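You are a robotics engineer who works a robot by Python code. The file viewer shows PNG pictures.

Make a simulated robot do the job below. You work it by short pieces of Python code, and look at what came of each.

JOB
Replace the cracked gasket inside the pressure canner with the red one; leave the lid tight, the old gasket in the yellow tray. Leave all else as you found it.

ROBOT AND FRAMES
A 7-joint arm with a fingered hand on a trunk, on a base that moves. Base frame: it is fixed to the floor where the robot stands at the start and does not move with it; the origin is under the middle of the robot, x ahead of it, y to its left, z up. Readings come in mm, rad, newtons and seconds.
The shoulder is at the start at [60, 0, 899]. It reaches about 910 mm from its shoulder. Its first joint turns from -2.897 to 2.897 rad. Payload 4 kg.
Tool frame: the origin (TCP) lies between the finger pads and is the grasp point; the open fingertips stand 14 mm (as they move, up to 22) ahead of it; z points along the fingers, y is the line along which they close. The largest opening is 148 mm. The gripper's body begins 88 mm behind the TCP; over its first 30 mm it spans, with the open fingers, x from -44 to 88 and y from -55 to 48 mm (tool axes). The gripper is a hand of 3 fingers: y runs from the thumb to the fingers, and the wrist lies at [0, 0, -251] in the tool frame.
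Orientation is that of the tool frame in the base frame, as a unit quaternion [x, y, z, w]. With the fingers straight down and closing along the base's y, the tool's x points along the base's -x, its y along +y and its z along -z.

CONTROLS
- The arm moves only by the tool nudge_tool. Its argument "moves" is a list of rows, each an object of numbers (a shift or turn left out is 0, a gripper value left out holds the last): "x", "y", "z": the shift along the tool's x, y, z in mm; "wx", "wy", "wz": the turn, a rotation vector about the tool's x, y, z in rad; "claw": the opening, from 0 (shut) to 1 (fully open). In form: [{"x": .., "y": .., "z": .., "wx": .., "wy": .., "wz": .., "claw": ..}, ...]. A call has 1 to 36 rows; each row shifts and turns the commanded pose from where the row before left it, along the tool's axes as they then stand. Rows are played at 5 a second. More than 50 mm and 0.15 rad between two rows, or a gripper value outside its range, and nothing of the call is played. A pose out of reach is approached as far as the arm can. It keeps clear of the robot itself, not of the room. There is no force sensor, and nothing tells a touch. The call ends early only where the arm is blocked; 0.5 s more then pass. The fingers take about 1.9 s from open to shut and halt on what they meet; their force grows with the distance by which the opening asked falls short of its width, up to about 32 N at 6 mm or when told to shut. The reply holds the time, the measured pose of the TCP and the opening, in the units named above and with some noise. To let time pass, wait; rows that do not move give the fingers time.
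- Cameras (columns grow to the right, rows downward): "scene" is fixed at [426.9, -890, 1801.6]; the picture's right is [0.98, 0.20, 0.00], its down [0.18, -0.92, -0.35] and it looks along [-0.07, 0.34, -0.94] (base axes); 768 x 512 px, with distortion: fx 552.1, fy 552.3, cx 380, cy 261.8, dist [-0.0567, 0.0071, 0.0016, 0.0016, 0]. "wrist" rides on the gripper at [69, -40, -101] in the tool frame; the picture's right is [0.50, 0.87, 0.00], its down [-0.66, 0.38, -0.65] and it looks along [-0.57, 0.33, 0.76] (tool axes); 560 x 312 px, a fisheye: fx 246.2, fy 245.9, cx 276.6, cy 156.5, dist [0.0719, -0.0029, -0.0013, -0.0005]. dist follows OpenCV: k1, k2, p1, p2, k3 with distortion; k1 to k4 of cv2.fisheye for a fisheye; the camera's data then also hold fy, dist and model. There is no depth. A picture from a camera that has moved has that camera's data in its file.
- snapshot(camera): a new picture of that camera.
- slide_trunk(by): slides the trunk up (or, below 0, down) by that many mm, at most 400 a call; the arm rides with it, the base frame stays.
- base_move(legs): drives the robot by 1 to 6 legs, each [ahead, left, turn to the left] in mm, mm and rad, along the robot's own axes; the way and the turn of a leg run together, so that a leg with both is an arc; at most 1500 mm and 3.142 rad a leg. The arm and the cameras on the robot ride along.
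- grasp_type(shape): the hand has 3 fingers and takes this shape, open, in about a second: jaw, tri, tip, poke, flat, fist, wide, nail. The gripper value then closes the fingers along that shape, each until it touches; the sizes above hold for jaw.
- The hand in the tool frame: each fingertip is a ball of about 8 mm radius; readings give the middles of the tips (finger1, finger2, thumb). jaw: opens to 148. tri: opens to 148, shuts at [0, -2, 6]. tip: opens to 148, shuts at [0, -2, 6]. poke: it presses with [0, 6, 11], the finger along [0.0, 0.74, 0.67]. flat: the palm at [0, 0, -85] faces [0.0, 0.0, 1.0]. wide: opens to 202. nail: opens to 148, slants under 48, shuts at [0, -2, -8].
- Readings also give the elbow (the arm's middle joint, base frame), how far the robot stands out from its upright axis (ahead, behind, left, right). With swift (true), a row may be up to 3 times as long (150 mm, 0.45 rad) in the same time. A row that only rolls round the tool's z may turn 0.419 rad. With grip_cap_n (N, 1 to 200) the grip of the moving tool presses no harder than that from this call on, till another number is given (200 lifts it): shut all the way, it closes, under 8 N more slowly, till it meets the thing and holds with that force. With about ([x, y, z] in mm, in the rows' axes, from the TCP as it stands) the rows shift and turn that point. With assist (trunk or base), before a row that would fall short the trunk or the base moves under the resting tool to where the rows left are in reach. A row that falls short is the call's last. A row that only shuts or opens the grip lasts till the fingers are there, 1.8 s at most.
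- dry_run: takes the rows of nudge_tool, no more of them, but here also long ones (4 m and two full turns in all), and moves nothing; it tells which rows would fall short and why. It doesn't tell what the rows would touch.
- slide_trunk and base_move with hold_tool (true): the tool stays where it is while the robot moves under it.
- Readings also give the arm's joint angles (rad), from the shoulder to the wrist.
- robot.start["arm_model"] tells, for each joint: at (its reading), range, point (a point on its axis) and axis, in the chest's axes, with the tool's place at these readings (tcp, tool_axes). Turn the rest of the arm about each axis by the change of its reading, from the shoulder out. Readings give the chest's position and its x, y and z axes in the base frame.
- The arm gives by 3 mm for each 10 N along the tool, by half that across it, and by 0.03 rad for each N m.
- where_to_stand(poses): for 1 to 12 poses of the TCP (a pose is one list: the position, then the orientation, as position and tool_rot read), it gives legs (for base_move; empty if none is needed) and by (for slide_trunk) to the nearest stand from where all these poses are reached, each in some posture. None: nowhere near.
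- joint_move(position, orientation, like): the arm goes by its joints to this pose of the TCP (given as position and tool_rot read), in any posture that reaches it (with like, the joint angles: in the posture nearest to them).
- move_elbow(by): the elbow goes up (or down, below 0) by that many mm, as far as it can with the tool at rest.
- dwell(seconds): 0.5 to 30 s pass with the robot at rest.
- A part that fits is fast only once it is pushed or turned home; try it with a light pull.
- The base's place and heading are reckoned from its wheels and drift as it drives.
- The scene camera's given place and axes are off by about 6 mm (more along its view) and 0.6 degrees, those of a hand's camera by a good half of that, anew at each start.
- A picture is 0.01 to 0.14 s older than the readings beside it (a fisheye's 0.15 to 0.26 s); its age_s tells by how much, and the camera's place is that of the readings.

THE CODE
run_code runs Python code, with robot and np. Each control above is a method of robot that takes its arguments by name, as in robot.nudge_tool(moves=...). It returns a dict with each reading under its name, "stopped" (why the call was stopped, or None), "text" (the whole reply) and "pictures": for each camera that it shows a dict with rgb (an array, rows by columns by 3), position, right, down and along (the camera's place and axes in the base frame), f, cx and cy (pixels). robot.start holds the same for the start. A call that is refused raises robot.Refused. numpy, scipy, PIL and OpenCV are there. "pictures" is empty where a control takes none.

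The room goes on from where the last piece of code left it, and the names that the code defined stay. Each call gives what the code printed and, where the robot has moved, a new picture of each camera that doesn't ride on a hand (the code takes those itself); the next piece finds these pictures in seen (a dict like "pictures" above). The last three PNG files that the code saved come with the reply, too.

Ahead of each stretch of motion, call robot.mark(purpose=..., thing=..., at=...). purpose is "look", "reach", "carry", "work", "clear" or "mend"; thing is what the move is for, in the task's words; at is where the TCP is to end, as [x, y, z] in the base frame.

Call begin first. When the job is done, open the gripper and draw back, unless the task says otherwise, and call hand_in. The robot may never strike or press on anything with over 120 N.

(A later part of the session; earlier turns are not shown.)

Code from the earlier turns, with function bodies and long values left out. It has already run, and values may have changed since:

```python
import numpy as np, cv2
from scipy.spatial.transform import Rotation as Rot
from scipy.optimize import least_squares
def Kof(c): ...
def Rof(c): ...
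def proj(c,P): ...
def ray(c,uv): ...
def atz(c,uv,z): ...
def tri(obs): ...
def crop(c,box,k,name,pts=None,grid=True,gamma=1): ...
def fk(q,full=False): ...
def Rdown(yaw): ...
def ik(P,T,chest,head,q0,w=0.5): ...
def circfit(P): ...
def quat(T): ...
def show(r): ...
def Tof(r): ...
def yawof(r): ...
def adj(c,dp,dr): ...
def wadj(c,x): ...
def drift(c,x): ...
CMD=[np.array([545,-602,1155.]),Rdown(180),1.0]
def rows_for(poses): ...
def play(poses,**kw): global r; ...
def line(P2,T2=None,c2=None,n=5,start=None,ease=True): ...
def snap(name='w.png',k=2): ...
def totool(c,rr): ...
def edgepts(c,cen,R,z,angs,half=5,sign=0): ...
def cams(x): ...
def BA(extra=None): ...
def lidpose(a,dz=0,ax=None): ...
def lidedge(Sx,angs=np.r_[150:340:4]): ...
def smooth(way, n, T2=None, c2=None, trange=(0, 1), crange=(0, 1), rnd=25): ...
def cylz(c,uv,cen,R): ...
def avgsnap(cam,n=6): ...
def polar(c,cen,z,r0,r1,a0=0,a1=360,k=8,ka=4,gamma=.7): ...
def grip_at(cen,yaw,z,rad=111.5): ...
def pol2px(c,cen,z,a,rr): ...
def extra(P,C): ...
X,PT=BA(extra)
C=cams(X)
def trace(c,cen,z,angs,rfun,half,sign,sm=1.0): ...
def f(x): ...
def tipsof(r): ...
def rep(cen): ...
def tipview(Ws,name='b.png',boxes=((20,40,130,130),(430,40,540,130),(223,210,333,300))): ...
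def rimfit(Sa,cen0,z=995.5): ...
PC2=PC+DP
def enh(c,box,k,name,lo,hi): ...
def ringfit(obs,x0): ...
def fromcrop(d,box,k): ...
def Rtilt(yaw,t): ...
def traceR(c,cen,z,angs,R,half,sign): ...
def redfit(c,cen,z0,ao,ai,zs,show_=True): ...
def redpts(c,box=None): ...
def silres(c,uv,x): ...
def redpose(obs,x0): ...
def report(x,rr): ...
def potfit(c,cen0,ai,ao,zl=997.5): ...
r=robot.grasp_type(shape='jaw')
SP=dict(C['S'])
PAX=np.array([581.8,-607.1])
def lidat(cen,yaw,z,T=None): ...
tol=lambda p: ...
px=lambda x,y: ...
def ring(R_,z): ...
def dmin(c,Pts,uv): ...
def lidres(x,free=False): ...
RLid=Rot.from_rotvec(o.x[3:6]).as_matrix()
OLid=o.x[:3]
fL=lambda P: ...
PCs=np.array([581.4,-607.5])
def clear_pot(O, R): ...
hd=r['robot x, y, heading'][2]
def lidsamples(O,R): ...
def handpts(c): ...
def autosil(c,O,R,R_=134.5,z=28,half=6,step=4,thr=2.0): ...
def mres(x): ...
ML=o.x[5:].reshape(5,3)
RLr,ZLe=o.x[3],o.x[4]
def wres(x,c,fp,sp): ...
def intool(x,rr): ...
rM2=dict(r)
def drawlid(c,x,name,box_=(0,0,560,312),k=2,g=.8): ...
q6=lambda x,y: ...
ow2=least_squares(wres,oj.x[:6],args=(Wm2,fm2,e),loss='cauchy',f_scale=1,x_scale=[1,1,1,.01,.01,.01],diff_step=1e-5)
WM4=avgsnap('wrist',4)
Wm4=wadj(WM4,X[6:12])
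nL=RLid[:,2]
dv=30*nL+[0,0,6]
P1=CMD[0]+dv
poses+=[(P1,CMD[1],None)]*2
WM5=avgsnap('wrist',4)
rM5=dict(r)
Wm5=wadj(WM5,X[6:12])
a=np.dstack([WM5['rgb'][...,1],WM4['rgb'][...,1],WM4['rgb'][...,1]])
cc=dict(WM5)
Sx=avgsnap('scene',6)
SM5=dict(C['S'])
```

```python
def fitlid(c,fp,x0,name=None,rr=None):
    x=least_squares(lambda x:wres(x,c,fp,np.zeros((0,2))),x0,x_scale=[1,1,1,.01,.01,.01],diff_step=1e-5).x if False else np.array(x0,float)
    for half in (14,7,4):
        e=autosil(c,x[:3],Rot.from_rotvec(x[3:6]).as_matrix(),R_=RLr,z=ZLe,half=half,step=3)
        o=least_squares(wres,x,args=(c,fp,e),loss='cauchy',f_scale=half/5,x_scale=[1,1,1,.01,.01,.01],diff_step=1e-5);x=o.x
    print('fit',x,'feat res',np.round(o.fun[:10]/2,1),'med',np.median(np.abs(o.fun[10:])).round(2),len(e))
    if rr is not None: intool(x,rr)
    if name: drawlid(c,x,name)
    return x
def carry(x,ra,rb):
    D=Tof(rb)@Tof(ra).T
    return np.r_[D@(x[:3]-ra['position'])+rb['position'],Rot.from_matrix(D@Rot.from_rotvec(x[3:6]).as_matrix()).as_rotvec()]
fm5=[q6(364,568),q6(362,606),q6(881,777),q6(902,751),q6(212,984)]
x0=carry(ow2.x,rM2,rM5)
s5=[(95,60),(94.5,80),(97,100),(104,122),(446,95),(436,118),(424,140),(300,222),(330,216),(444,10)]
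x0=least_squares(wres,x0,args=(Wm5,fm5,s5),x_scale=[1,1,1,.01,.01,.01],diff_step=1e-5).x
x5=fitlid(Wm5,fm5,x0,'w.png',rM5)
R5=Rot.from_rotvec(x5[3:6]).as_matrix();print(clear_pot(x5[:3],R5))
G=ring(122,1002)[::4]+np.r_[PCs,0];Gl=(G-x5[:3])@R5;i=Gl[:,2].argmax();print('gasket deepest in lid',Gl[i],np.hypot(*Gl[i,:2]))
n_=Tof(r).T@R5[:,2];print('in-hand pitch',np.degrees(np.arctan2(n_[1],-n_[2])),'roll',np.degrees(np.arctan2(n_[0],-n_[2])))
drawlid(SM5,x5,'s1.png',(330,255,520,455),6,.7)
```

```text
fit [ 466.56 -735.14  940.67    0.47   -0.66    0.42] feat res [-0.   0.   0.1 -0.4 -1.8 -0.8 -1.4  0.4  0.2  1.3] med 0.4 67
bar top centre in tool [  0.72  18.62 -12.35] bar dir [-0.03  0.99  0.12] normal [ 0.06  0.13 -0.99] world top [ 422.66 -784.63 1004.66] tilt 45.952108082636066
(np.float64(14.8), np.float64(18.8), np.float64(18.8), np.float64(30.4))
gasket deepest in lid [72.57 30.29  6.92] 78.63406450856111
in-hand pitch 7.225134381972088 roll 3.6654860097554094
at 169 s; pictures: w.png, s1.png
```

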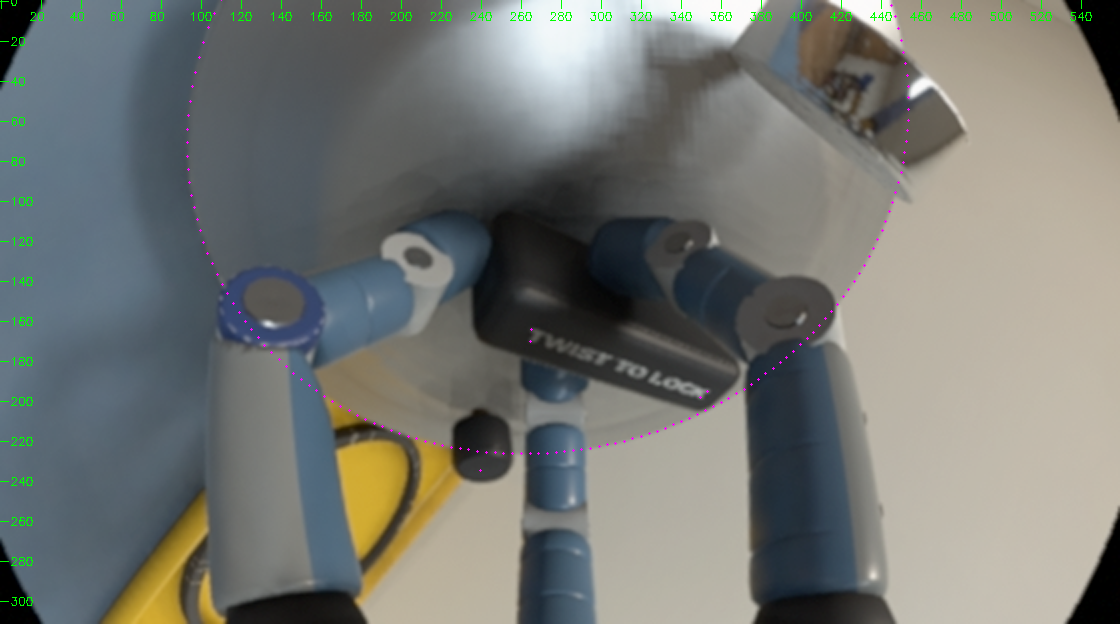

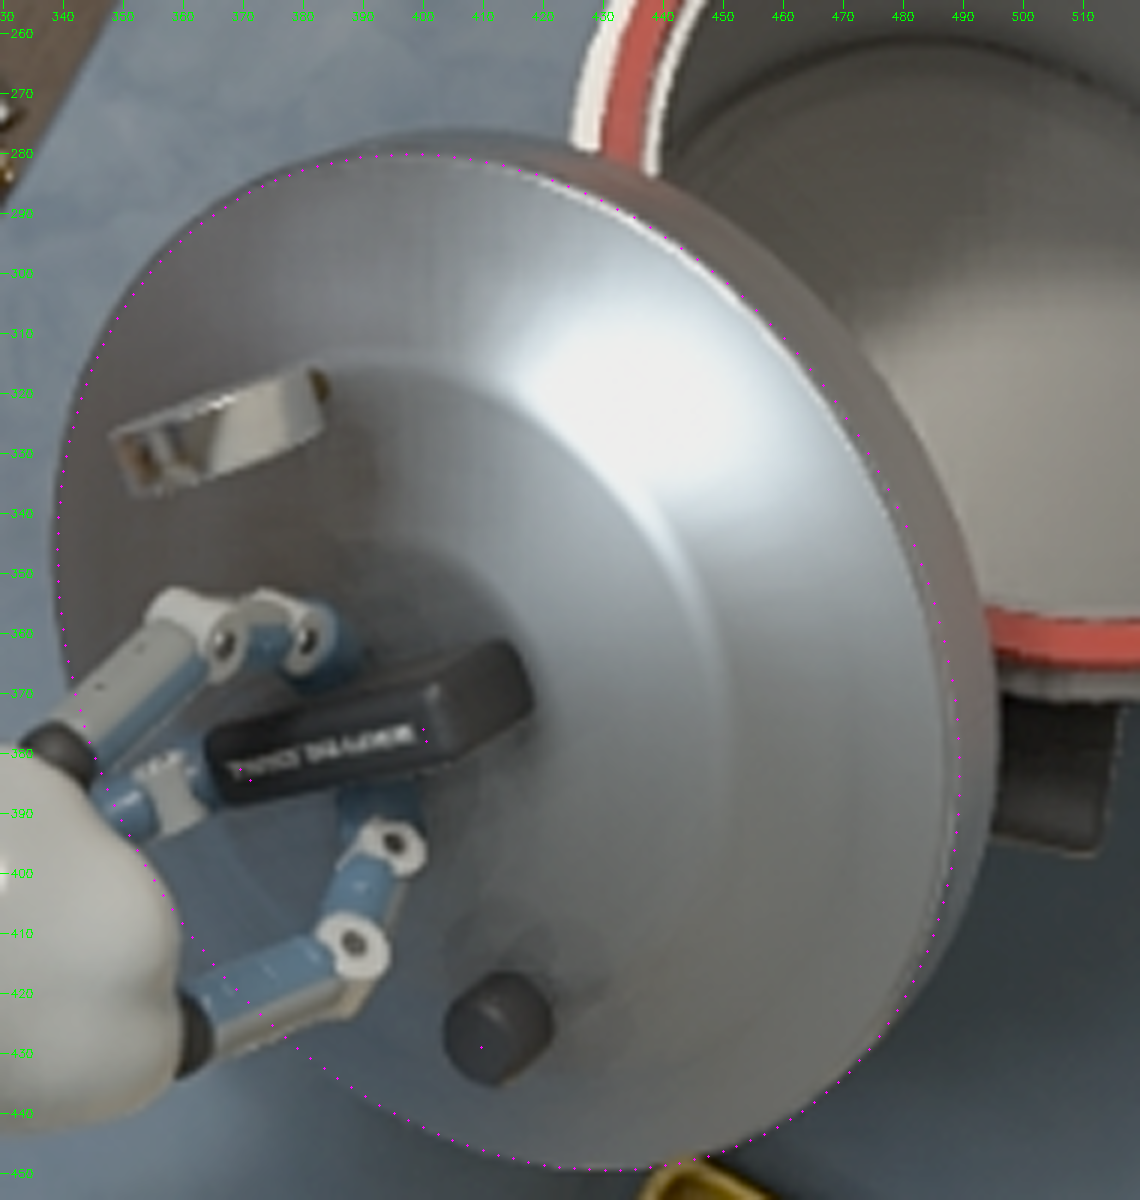

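```python
def inhand(x,rr):
    T=Tof(rr);return T.T@(x[:3]-rr['position']),T.T@Rot.from_rotvec(x[3:6]).as_matrix()
oh,Rh=inhand(x5,rM5)
PLV=np.array([366,-846,990.]);TLV=Rdown(33)
poses=smooth([[392,-812,992],PLV],12,TLV,None,trange=(0.05,1),rnd=15)
for p_ in poses: print(p_[0].round(0),clear_pot(p_[0]+p_[1]@oh,p_[1]@Rh))
rows,end=rows_for(poses);print([round(np.linalg.norm([w.get(k,0) for k in('wx','wy','wz')]),3) for w in rows]);print(robot.dry_run(moves=rows)['text'])
```

```text
[ 416. -784.  985.] (np.float64(15.4), np.float64(19.6), np.float64(21.2), np.float64(32.8))
[ 413. -788.  986.] (np.float64(9.0), np.float64(13.8), np.float64(19.6), np.float64(35.9))
[ 408. -793.  987.] (np.float64(1.7), np.float64(6.6), np.float64(17.1), np.float64(40.4))
[ 403. -799.  989.] (np.float64(0.0), np.float64(0.0), np.float64(13.2), np.float64(46.6))
[ 397. -806.  990.] (np.float64(0.0), np.float64(0.0), np.float64(7.5), np.float64(54.1))
[ 391. -813.  991.] (np.float64(0.0), np.float64(0.0), np.float64(0.0), np.float64(62.5))
[ 386. -820.  991.] (np.float64(3.7), np.float64(0.0), np.float64(0.0), np.float64(71.4))
[ 380. -828.  991.] (np.float64(16.9), np.float64(10.9), np.float64(9.4), np.float64(80.5))
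[ 375. -834.  991.] (np.float64(30.4), np.float64(24.4), np.float64(20.1), np.float64(89.7))
[ 371. -840.  990.] (np.float64(43.0), np.float64(37.0), np.float64(29.3), np.float64(95.2))
[ 368. -844.  990.] (np.float64(52.1), np.float64(46.1), np.float64(38.1), np.float64(85.7))
[ 366. -846.  990.] (np.float64(58.8), np.float64(52.8), np.float64(45.7), np.float64(77.6))
[np.float64(0.021), np.float64(0.064), np.float64(0.078), np.float64(0.088), np.float64(0.095), np.float64(0.099), np.float64(0.1), np.float64(0.098), np.float64(0.092), np.float64(0.084), np.float64(0.073), np.float64(0.058)]
every row is in reach
fingertips at the last pose, as now bent (base frame): [[364.0, -827.0, 983.0], [381.0, -854.0, 983.0], [343.0, -861.0, 984.0]]
at 169 s; pictures: scene
```

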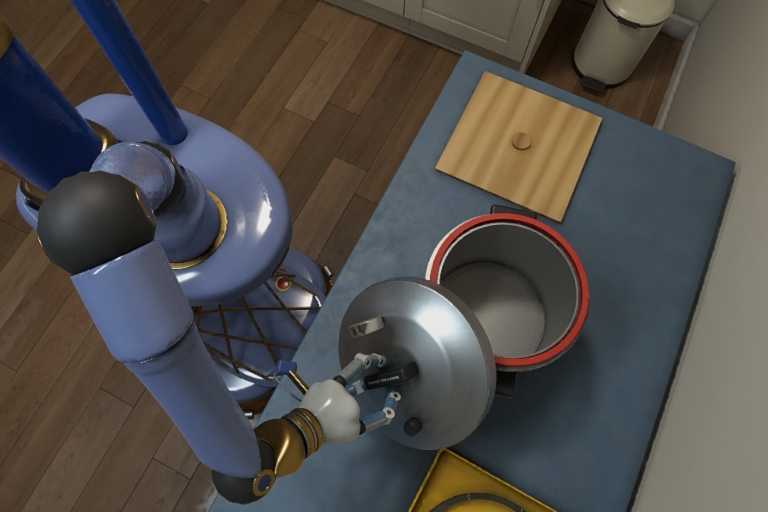

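```python
PLV=np.array([364,-850,992.])
def timed(P2,T2,n,tr=(0,1),rr=(0,1),bump=(0,0,0)):
    P,T,c=CMD;w=Rot.from_matrix(T2@T.T).as_rotvec();e=lambda t:(lambda u:0.3*u+0.7*(3*u*u-2*u**3))(np.clip(t,0,1));out=[]
    for i in range(1,n+1):
        t=i/n;a=e((t-tr[0])/(tr[1]-tr[0]));b=e((t-rr[0])/(rr[1]-rr[0]))
        out.append((P+(np.array(P2)-P)*a+np.array(bump)*np.sin(np.pi*a),Rot.from_rotvec(w*b).as_matrix()@T,None))
    return out
poses=timed(PLV,TLV,14,(0,0.7),(0.2,1),(0,0,6))
sag=Rot.from_euler('x',-6,degrees=True).as_matrix()
for p_ in poses: print(p_[0].round(0),[float(v) for v in clear_pot(p_[0]+p_[1]@oh,p_[1]@Rh)],[float(v) for v in clear_pot(p_[0]+p_[1]@sag@oh,p_[1]@sag@Rh)],[float(v) for v in clear_pot(p_[0]+p_[1]@sag.T@oh,p_[1]@sag.T@Rh)])
rows,end=rows_for(poses);print([round(float(np.linalg.norm([w.get(k,0) for k in('wx','wy','wz')])),3) for w in rows])
```

```text
[ 415. -785.  986.] [19.4, 23.5, 24.2, 33.1] [28.7, 31.6, 35.7, 31.4] [2.7, 7.1, 11.8, 36.0]
[ 411. -791.  988.] [24.0, 28.1, 29.7, 35.2] [33.8, 36.7, 41.6, 33.5] [7.5, 12.0, 17.1, 38.2]
[ 405. -799.  991.] [29.1, 33.4, 36.3, 37.9] [39.6, 42.6, 48.6, 36.2] [12.5, 17.1, 23.2, 41.0]
[ 398. -808.  993.] [28.6, 33.4, 39.8, 41.6] [40.4, 44.0, 53.1, 39.2] [11.8, 16.8, 25.9, 45.2]
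[ 390. -817.  994.] [23.3, 28.5, 39.5, 45.7] [36.7, 40.8, 53.9, 42.4] [6.4, 11.7, 24.6, 50.2]
[ 383. -826.  995.] [13.2, 18.6, 34.2, 50.4] [28.4, 32.9, 49.7, 45.9] [5.8, 2.1, 18.5, 56.0]
[ 376. -835.  994.] [16.8, 10.9, 24.2, 56.1] [20.5, 21.5, 40.4, 50.2] [17.4, 11.4, 10.0, 63.0]
[ 370. -842.  993.] [26.9, 20.9, 16.7, 63.4] [26.2, 20.2, 28.9, 56.1] [29.4, 23.4, 17.4, 71.5]
[ 366. -847.  992.] [36.8, 30.8, 22.7, 72.3] [34.1, 28.1, 22.0, 63.6] [41.1, 35.1, 28.6, 81.6]
[ 364. -850.  992.] [44.9, 38.9, 30.5, 82.6] [40.5, 34.5, 25.0, 72.6] [51.0, 45.0, 37.2, 92.8]
[ 364. -850.  992.] [51.1, 45.1, 36.3, 93.3] [45.0, 39.0, 29.2, 82.1] [57.4, 51.4, 42.3, 92.4]
[ 364. -850.  992.] [56.7, 50.7, 40.3, 94.1] [50.1, 44.1, 34.5, 90.1] [62.8, 56.8, 49.4, 80.5]
[ 364. -850.  992.] [60.5, 54.5, 44.7, 85.1] [54.9, 48.9, 37.9, 93.0] [67.6, 61.6, 56.3, 71.7]
[ 364. -850.  992.] [63.2, 57.2, 48.2, 79.6] [56.9, 50.9, 39.6, 90.5] [70.9, 64.9, 60.9, 66.5]
[0.0, 0.0, 0.006, 0.046, 0.071, 0.09, 0.104, 0.112, 0.114, 0.111, 0.102, 0.087, 0.066, 0.04]
at 169 s; pictures: none, as the robot has not moved
```

```python
PLV=np.array([361,-853,992.])
poses=timed(PLV,TLV,14,(0,0.68),(0.24,1),(0,0,6))
print(min(min(clear_pot(p_[0]+p_[1]@oh,p_[1]@Rh)) for p_ in poses))
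poses+=[(PLV,TLV,None)]*2
robot.mark(purpose='mend',thing='canner lid',at=[float(v) for v in PLV])
play(poses)
print(r['fingertips'])
WM6=avgsnap('wrist',4);rM6=dict(r);Wm6=wadj(WM6,X[6:12])
a=np.dstack([WM6['rgb'][...,1],WM5['rgb'][...,1],WM5['rgb'][...,1]]);cc=dict(WM6);cc['rgb']=a
crop(WM6,(0,0,560,312),2,'w.png',gamma=.8);crop(cc,(0,0,560,312),2,'w2.png',gamma=.7);crop(Wm6,(205,70,385,250),6,'w1.png',gamma=.6)
```

```text
18.3
{'time_s': 172.9, 'position': [361.5, -853.1, 990.0], 'width': 32.7, 'joint angles': [0.131, 0.361, -0.328, 1.852, 0.147, 0.953, -1.368], 'stopped': None} yaw 32.77 tilt [0.16 0.3 ]
  err [ 0.5 -0.1 -2. ] rot err deg [ 0.3  -0.16 -0.23]
[[17.2, 9.3, 6.8], [-14.6, 9.0, 5.0], [0.3, -27.4, 5.6]]
at 173 s; pictures: scene, w.png, w2.png, w1.png
```

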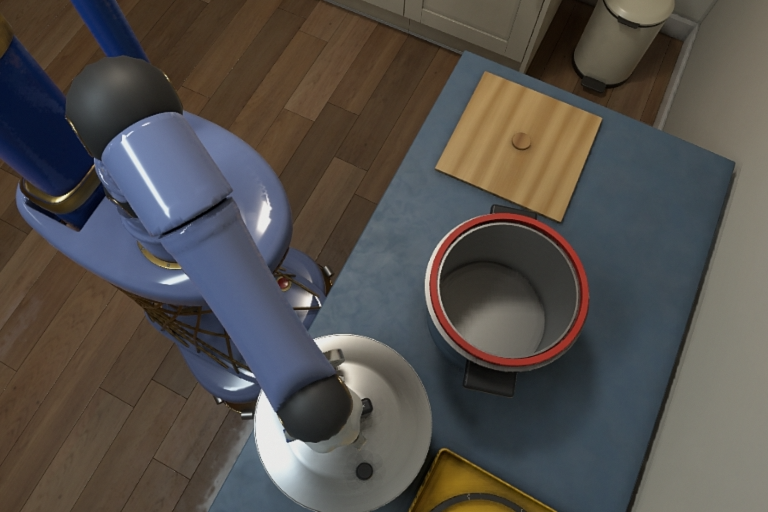

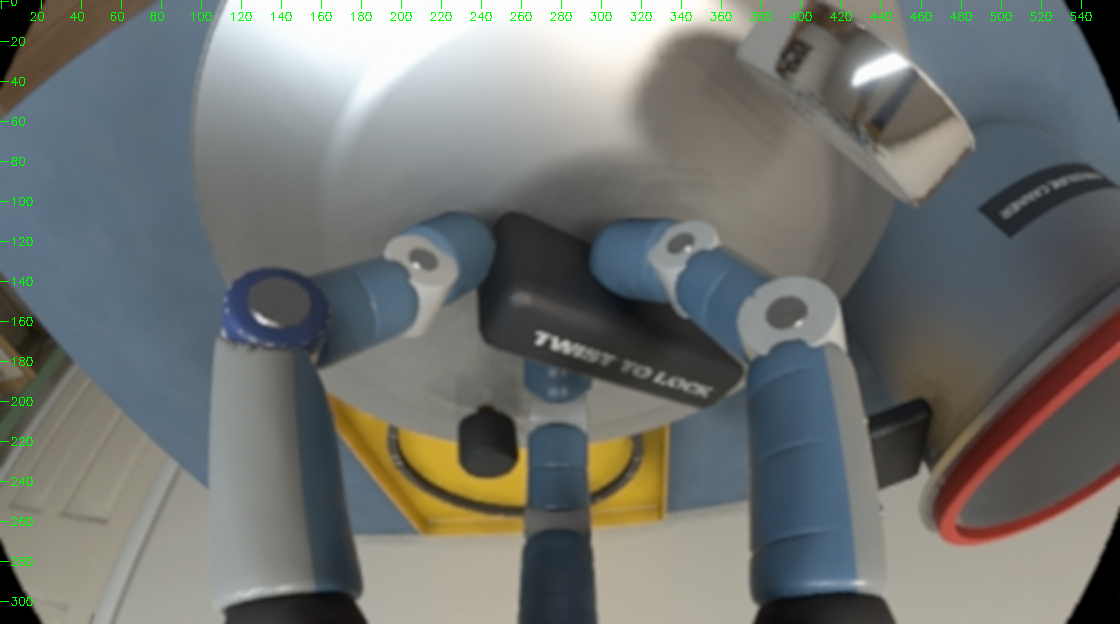

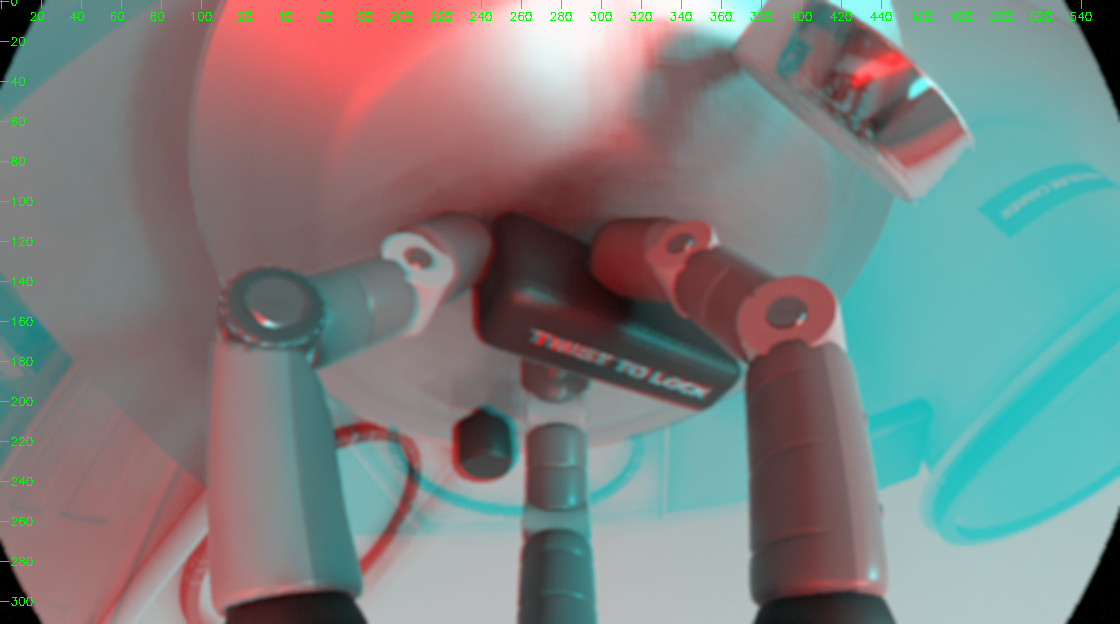

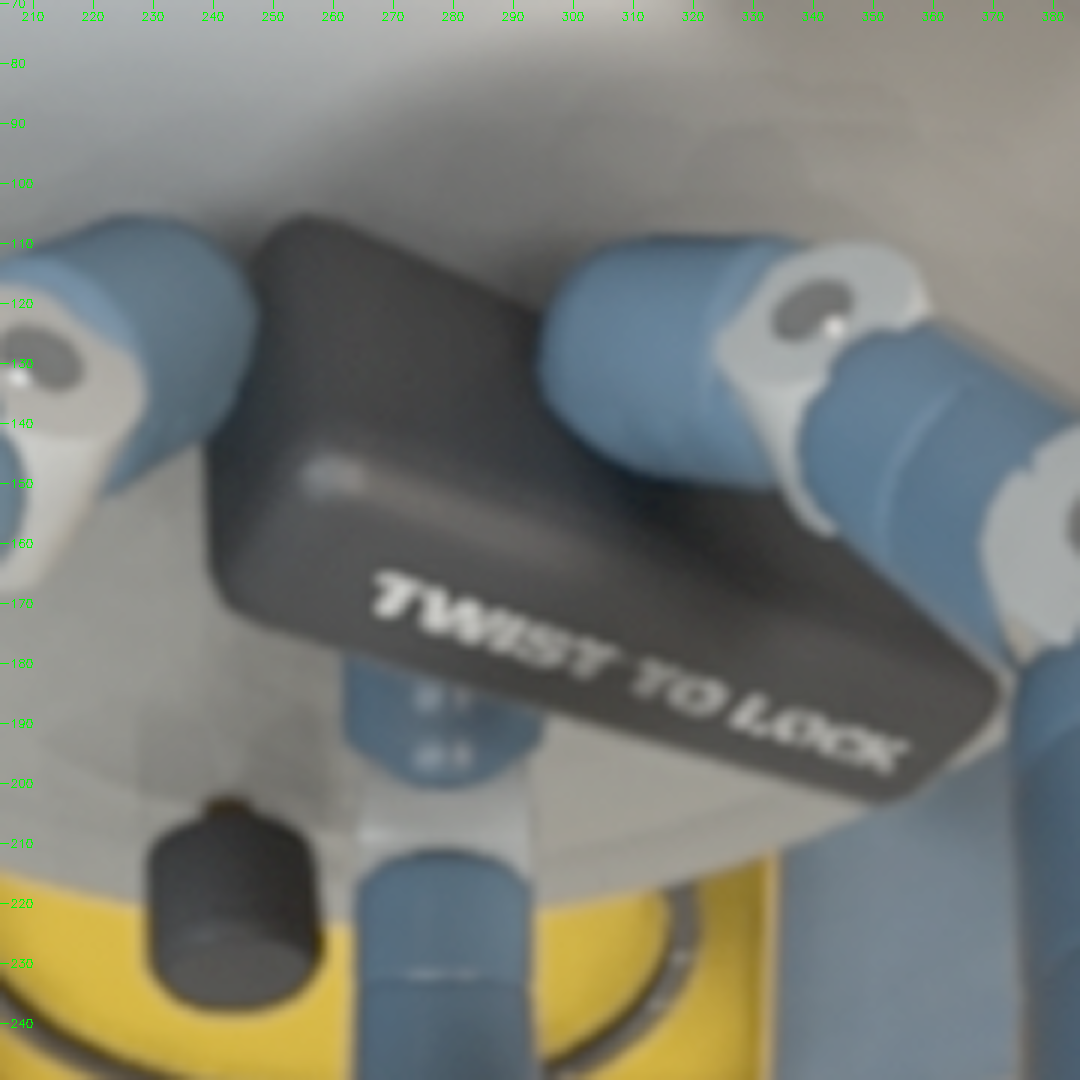

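```python
Sx=avgsnap('scene',8);SM6=dict(C['S']);SM6['rgb']=Sx['rgb']
fm6=[q6(379,573),q6(378,611),q6(890,774),q6(909,747),q6(238,974)]
x6=fitlid(Wm6,fm6,carry(x5,rM5,rM6),'w.png',rM6)
R6=Rot.from_rotvec(x6[3:6]).as_matrix();n_=Tof(r).T@R6[:,2];print('in-hand pitch',np.degrees(np.arctan2(n_[1],-n_[2])),'roll',np.degrees(np.arctan2(n_[0],-n_[2])))
drawlid(SM6,x6,'s1.png',(245,325,445,512),5,1.0)
print('pot',potfit(SM6,PC2,np.r_[-40:230:4],np.r_[185:245:4,285:345:4]))
for nm,c in (('before',SP),('now',SM6)):
    pts=redpts(c,(415,200,600,380));xg,md=redpose([(c,pts,1)],np.r_[581.4,-607.5,998,0,0]);print(nm,xg,np.degrees(xg[3:5]),md)
crop(SM6,(410,195,600,405),5,'s2.png',gamma=0.8)
```

```text
fit [ 370.89 -852.41  912.21   -0.08    0.11    0.56] feat res [ 0.1  0.5  0.2 -0.2 -1.1 -1.4 -0.4  0.   0.1  1.4] med 0.5 68
bar top centre in tool [ -0.31  20.05 -13.3 ] bar dir [-0.01  0.99  0.13] normal [ 0.05  0.13 -0.99] world top [ 378.49 -842.58 1003.41] tilt 7.758503532735055
in-hand pitch 7.6200494737009885 roll 2.7737230399656734
pot (array([ 581.4 , -607.63,  996.81,  128.09]), np.float64(0.09079772466733971))
before [ 581.51 -605.52  998.38    0.01    0.      0.37] [0.36 0.21] 0.2545561124326855
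now [ 582.98 -605.51  999.25    0.     -0.01    0.13] [ 0.23 -0.32] 0.3693932039891006
at 173 s; pictures: w.png, s1.png, s2.png
```

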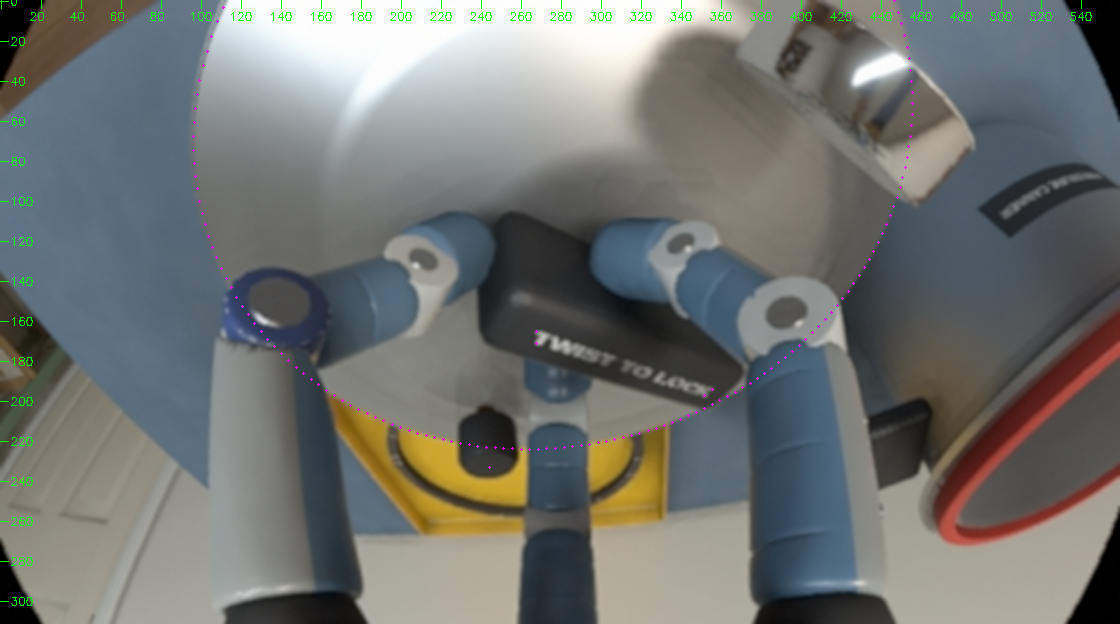

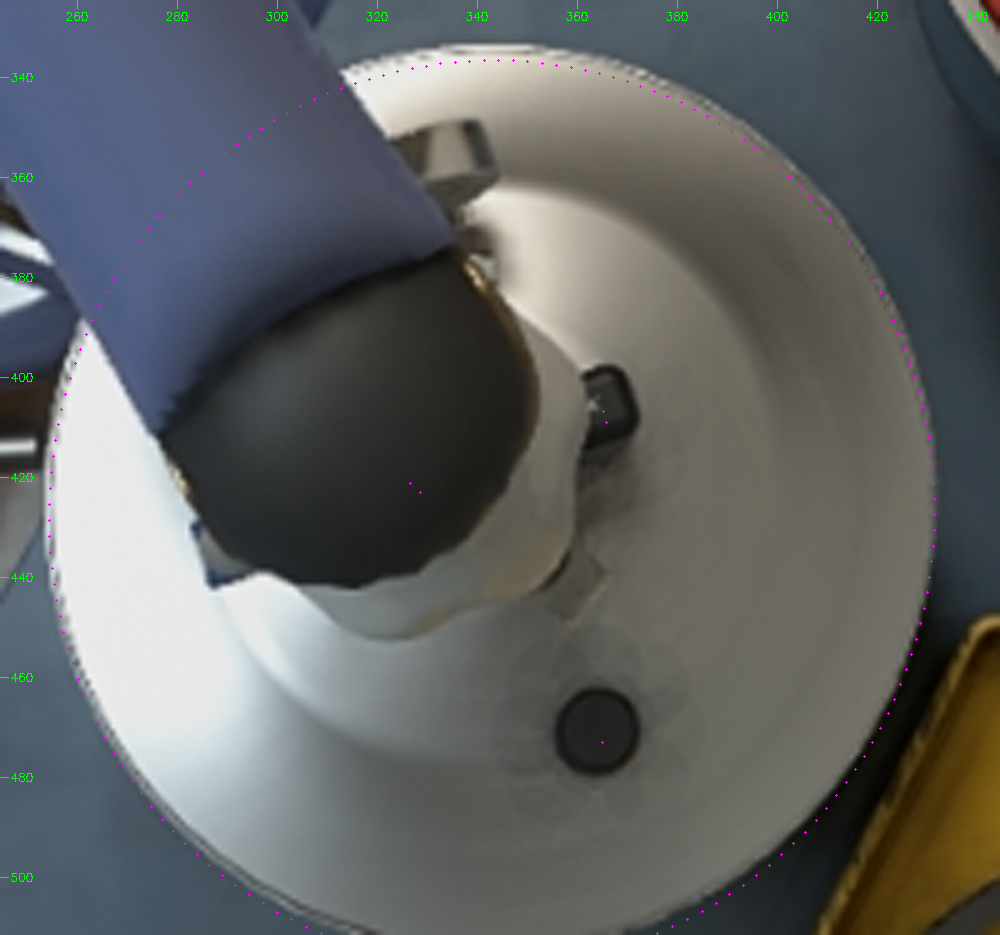

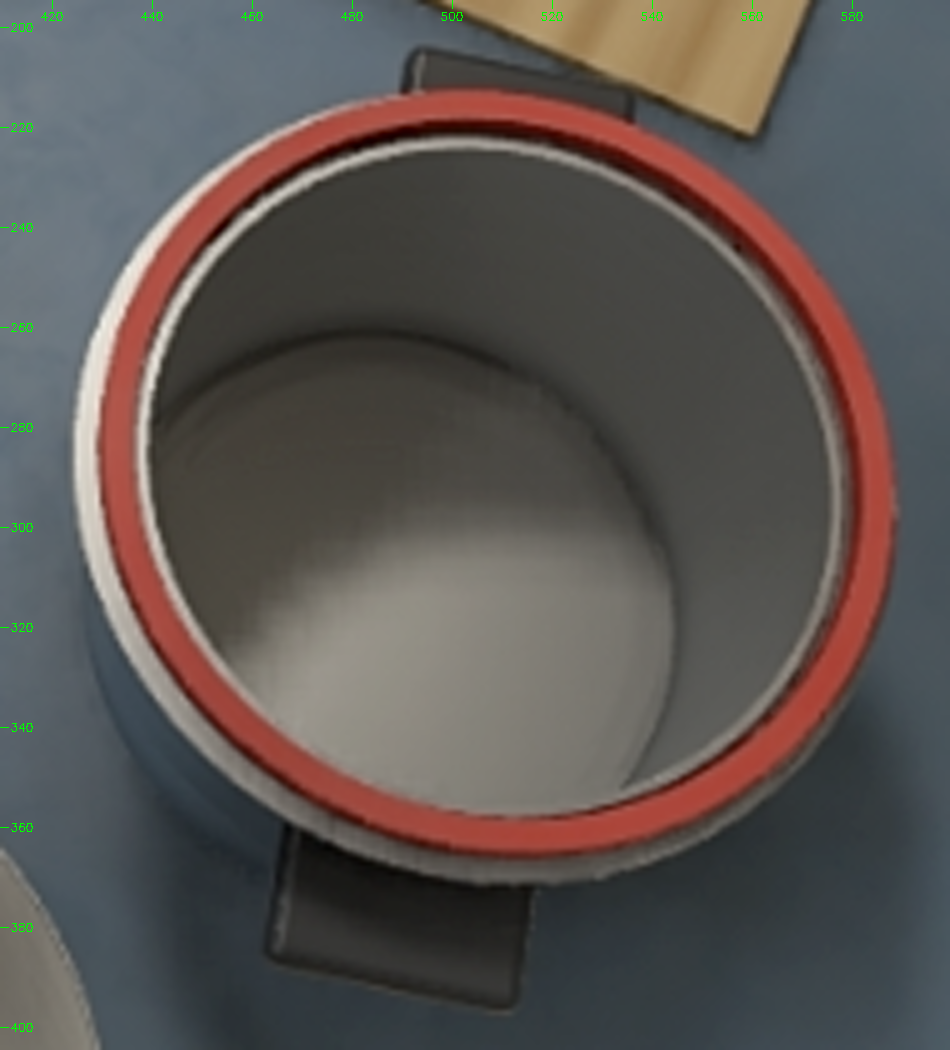

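```python
oh,Rh=inhand(x6,rM6);oh=oh+np.array([1.8,1.8,0]);print(oh)
def handfor(cen,z,yaw,oh=None,Rh_=None):
    oh=globals()['oh'] if oh is None else oh;Rh_=Rh if Rh_ is None else Rh_
    T=Rot.from_euler('z',yaw,degrees=True).as_matrix()@Rh_.T
    return np.r_[cen,z]-T@oh,T
HOV,TH=handfor(PAX,1019,35)
up=HOV[2]+16
poses=smooth([[366,-847,1060],[384,-826,up],[HOV[0]-32,HOV[1]-38,up],HOV],24,TH,None,trange=(0,0.35),rnd=30)
print([ (int(p_[0][2]),float(min(clear_pot(p_[0]+p_[1]@oh,p_[1]@Rh)[:3]))) for p_ in poses])
poses+=[(HOV,TH,None)]*2
rows,end=rows_for(poses);print(robot.dry_run(moves=rows)['text'])
chest=np.array(r['chest position']);q=np.array(r['joint angles'])
for yw in (35,0,-45,-90,-135,-180):
    P_,T_=handfor(PAX,980,yw);q,e=ik(P_,T_,chest,hd,q);print(yw,P_,q,round(e,2))
```

```text
[-2.93  9.66 77.82]
[(997, 46.8), (1006, 44.3), (1017, 42.3), (1031, 41.1), (1046, 38.4), (1063, 40.5), (1080, 33.1), (1096, 31.9), (1107, 31.1), (1110, 33.0), (1110, 33.0), (1110, 33.0), (1110, 33.0), (1110, 33.0), (1110, 33.0), (1110, 33.0), (1110, 33.0), (1110, 32.7), (1108, 31.1), (1106, 28.3), (1102, 24.8), (1099, 21.4), (1096, 19.6), (1094, 19.7)]
every row is in reach
fingertips at the last pose, as now bent (base frame): [[564.0, -599.0, 1090.0], [582.0, -625.0, 1089.0], [544.0, -634.0, 1085.0]]
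35 [ 566.07 -619.3  1055.9 ] [-0.27  0.56 -0.18  1.32  0.24  1.22 -0.85] 0.0
0 [ 561.92 -608.07 1055.9 ] [-0.42  0.5  -0.32  1.42  0.24  1.12 -0.23] 0.0
-45 [ 567.06 -593.73 1055.9 ] [-0.64  0.55 -0.53  1.4   0.24  1.13  0.61] 0.0
-90 [ 580.83 -587.22 1055.9 ] [-0.73  0.71 -0.7   1.21  0.32  1.3   1.38] 0.0
-135 [ 595.17 -592.36 1055.9 ] [-0.66  0.88 -0.8   0.93  0.45  1.54  2.12] 0.0
-180 [ 601.68 -606.13 1055.9 ] [-0.52  1.   -0.84  0.69  0.6   1.74  2.88] 0.0
at 173 s; pictures: scene
```

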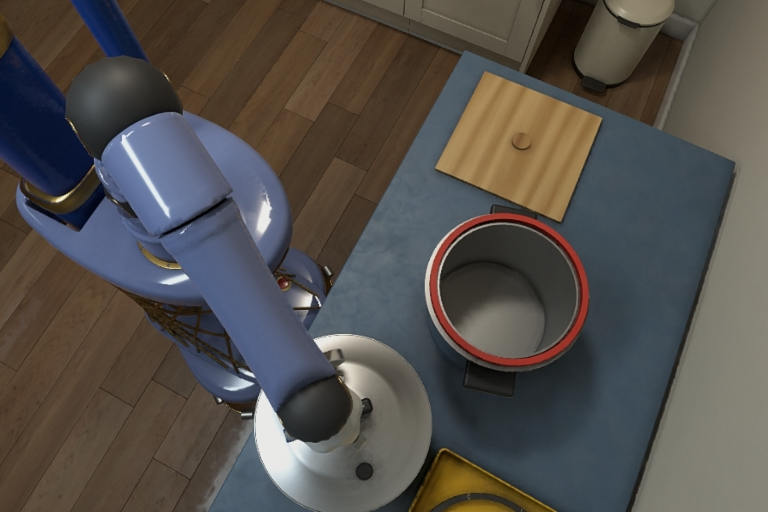

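```python
robot.mark(purpose='carry',thing='canner lid',at=[float(v) for v in HOV])
play(poses)
print(r['fingertips'])
WM7=avgsnap('wrist',4);rM7=dict(r);Wm7=wadj(WM7,X[6:12])
Sx=avgsnap('scene',8);SM7=dict(C['S']);SM7['rgb']=Sx['rgb']
a=np.dstack([WM7['rgb'][...,1],WM6['rgb'][...,1],WM6['rgb'][...,1]]);cc=dict(WM7);cc['rgb']=a
crop(cc,(0,0,560,312),2,'w2.png',gamma=.7);crop(Wm7,(205,70,385,250),6,'w1.png',gamma=.6)
crop(SM7,(410,180,620,405),5,'s1.png',gamma=0.8)
```

```text
{'time_s': 178.2, 'position': [565.6, -618.8, 1092.6], 'width': 31.8, 'joint angles': [-0.218, 0.536, -0.108, 1.232, 0.188, 1.319, -0.81], 'stopped': None} yaw 35.65 tilt [4.36 6.76]
  err [-0.47  0.5  -2.3 ] rot err deg [0.09 0.19 0.31]
[[17.0, 9.6, 5.9], [-14.6, 9.0, 5.0], [0.4, -26.0, 4.3]]
at 178 s; pictures: scene, w2.png, w1.png, s1.png
```

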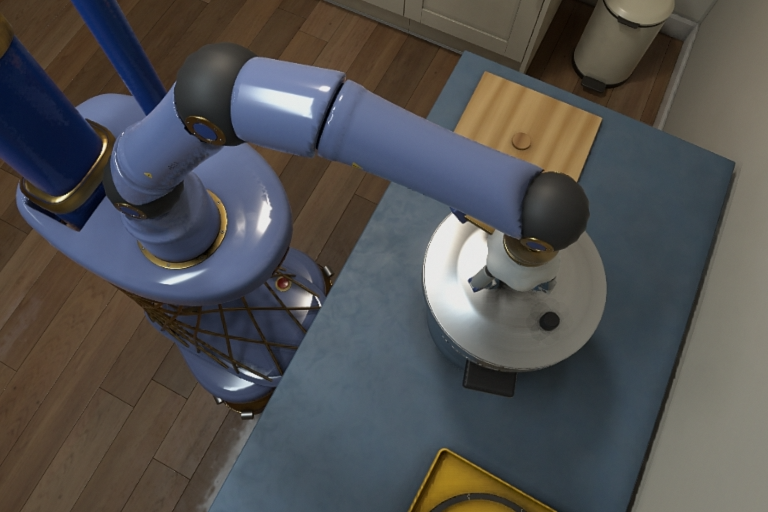

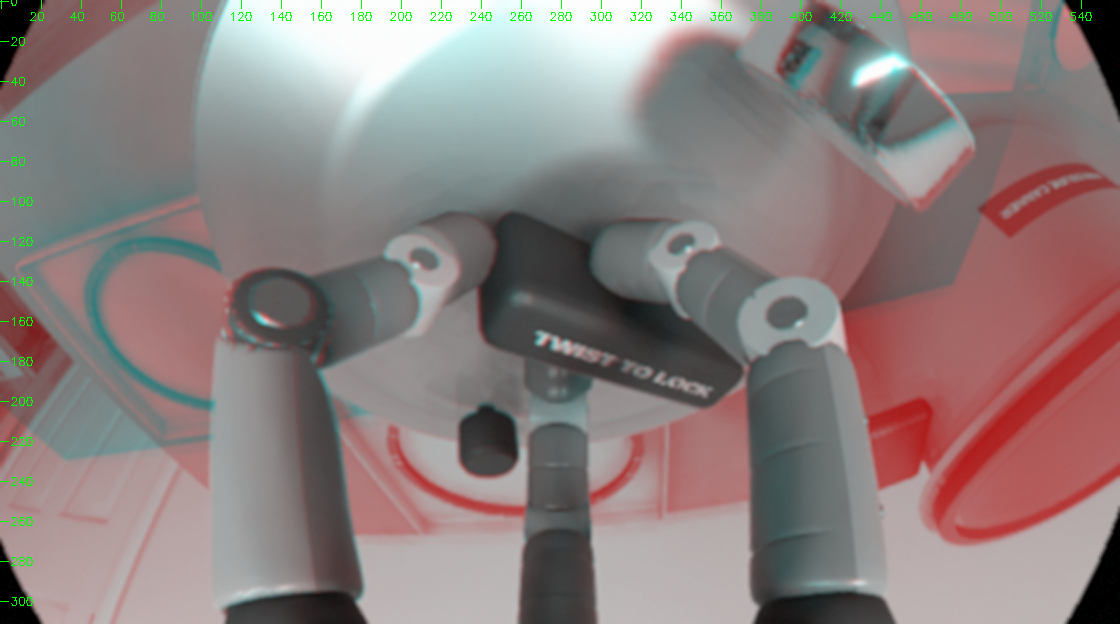

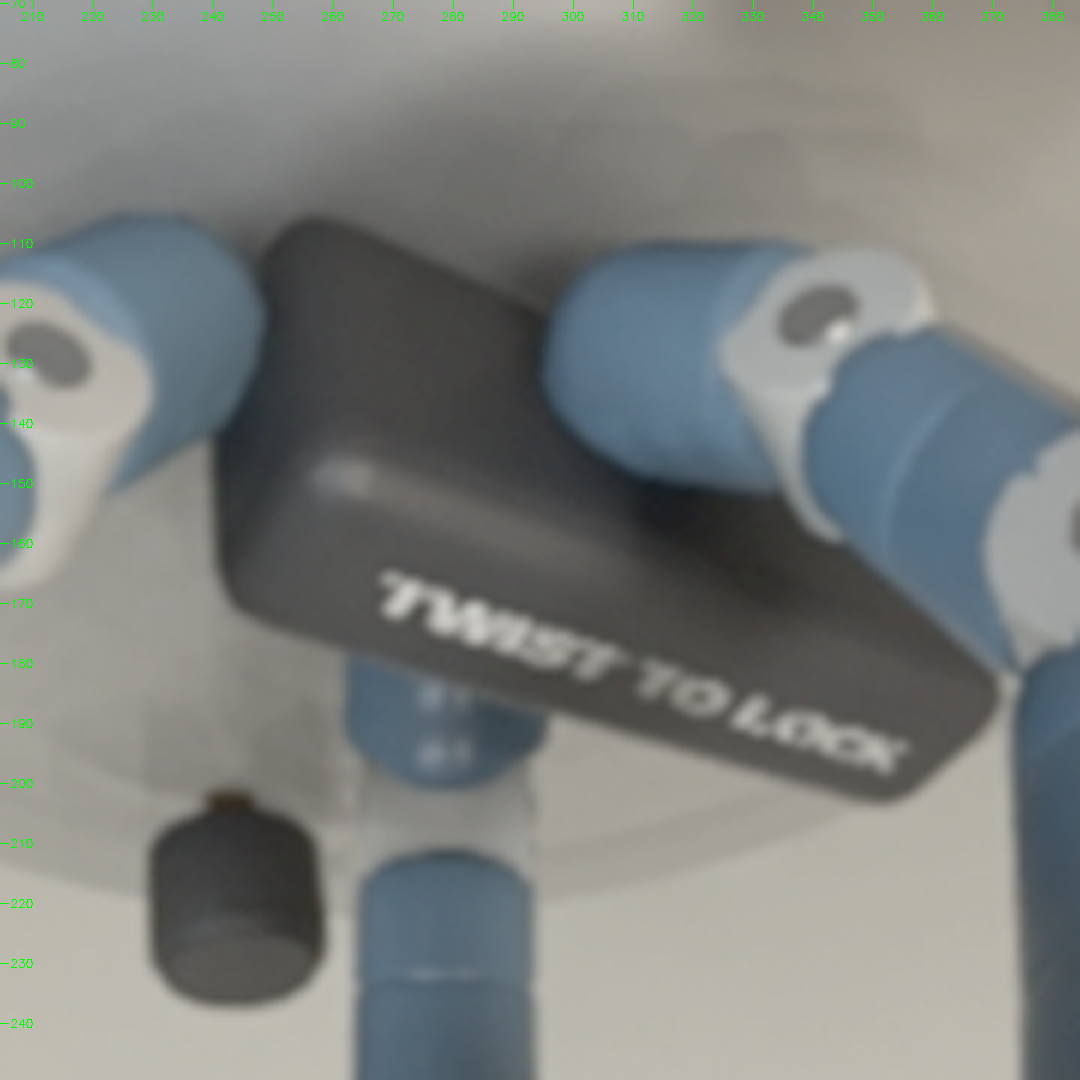

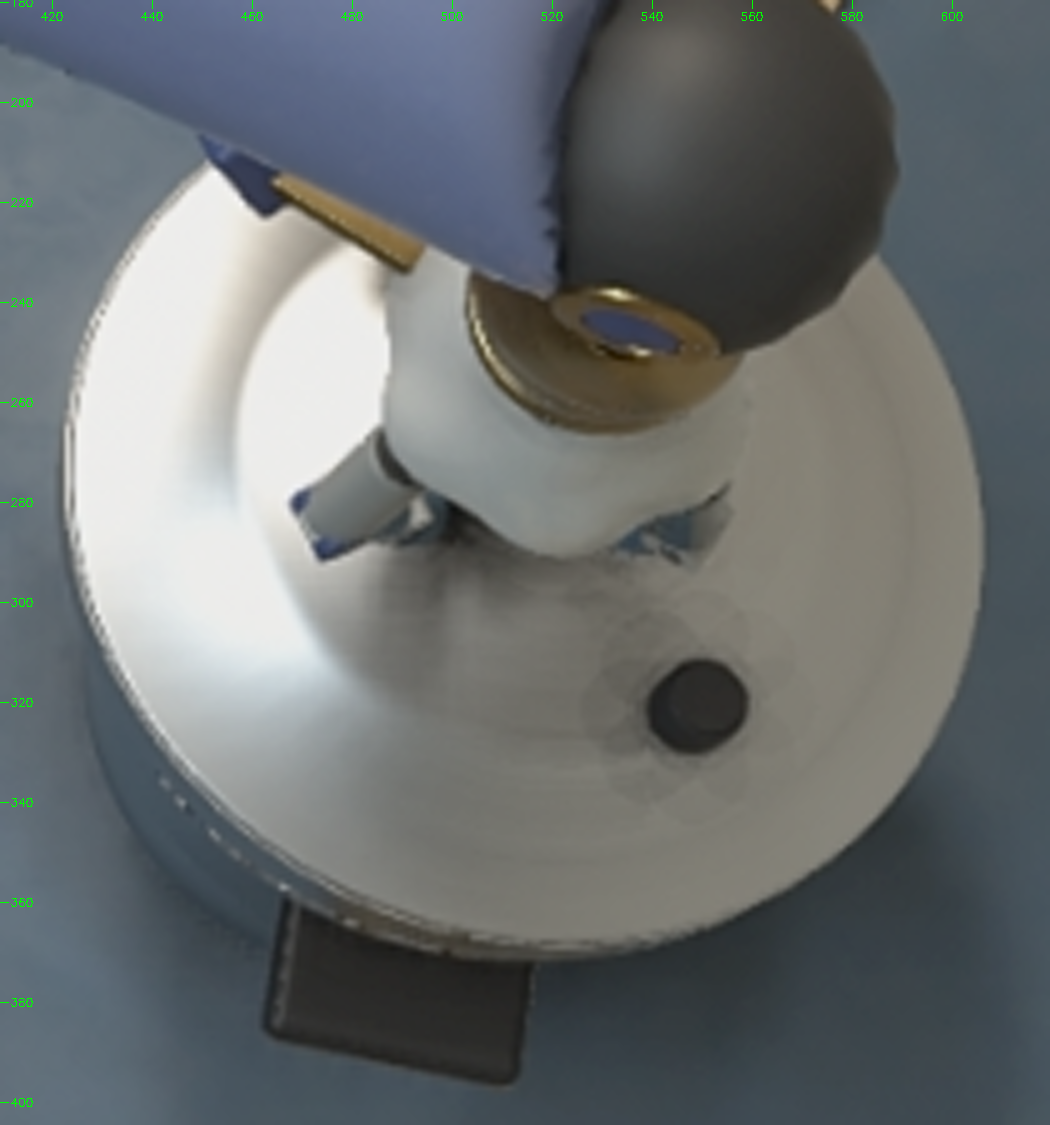

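```python
fm7=[q6(386,574),q6(385,613),q6(890,774),q6(909,746),q6(242,969)]
x7=fitlid(Wm7,fm7,carry(x6,rM6,rM7),'w.png',rM7)
R7=Rot.from_rotvec(x7[3:6]).as_matrix();print('normal',np.degrees(R7[:2,2]),'yaw',np.degrees(np.arctan2(R7[1,0],R7[0,0])))
def scenefit(c,cen,zedge,angs):
    cen=np.array(cen,float)
    for h in (6,3):
        e=trace(c,cen,zedge,angs,lambda a:134.3,h,-1)
        P=atz(c,e,zedge)[:,:2]
        o=least_squares(lambda x:np.hypot(*(P-x[:2]).T)-x[2],[*cen,134.3],loss='cauchy',f_scale=.4);cen=o.x[:2]
    return o.x.round(2),np.median(np.abs(o.fun)).round(2),len(P)
angs=np.r_[145:370:3]
for dz in (-2,0,2): print(dz,scenefit(SM7,PAX,x7[2]+29.3+dz,angs))
print('weight',atz(SM7,[410+703/5-.5,180+703/5-.5],x7[2]+76),ML[4]@R7.T+x7[:3])
crop(C['S'],(380,170,620,405),4,'s2.png')
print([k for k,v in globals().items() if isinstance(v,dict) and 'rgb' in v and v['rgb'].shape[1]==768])
drawlid(SM7,x7,'s1.png',(410,180,620,405),5,.8)
```

```text
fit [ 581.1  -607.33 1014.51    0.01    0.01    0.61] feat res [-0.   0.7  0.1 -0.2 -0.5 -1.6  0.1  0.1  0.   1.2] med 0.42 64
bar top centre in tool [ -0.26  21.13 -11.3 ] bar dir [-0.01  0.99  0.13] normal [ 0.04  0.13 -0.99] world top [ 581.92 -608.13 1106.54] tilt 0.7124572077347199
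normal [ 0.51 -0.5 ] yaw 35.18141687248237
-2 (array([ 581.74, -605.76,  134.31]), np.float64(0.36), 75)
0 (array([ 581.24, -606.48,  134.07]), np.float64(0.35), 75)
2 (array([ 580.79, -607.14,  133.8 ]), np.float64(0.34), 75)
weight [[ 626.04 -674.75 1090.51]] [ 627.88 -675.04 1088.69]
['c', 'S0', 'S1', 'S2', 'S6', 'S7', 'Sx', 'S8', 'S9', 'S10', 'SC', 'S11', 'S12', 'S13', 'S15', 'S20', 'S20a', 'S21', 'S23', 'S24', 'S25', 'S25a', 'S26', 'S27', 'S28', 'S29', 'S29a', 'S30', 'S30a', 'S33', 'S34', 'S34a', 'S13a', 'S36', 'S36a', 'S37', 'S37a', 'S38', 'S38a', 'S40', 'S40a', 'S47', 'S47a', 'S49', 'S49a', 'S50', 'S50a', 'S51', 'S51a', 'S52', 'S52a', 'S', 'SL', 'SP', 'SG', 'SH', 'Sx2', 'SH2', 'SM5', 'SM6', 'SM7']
at 178 s; pictures: w.png, s2.png, s1.png
```

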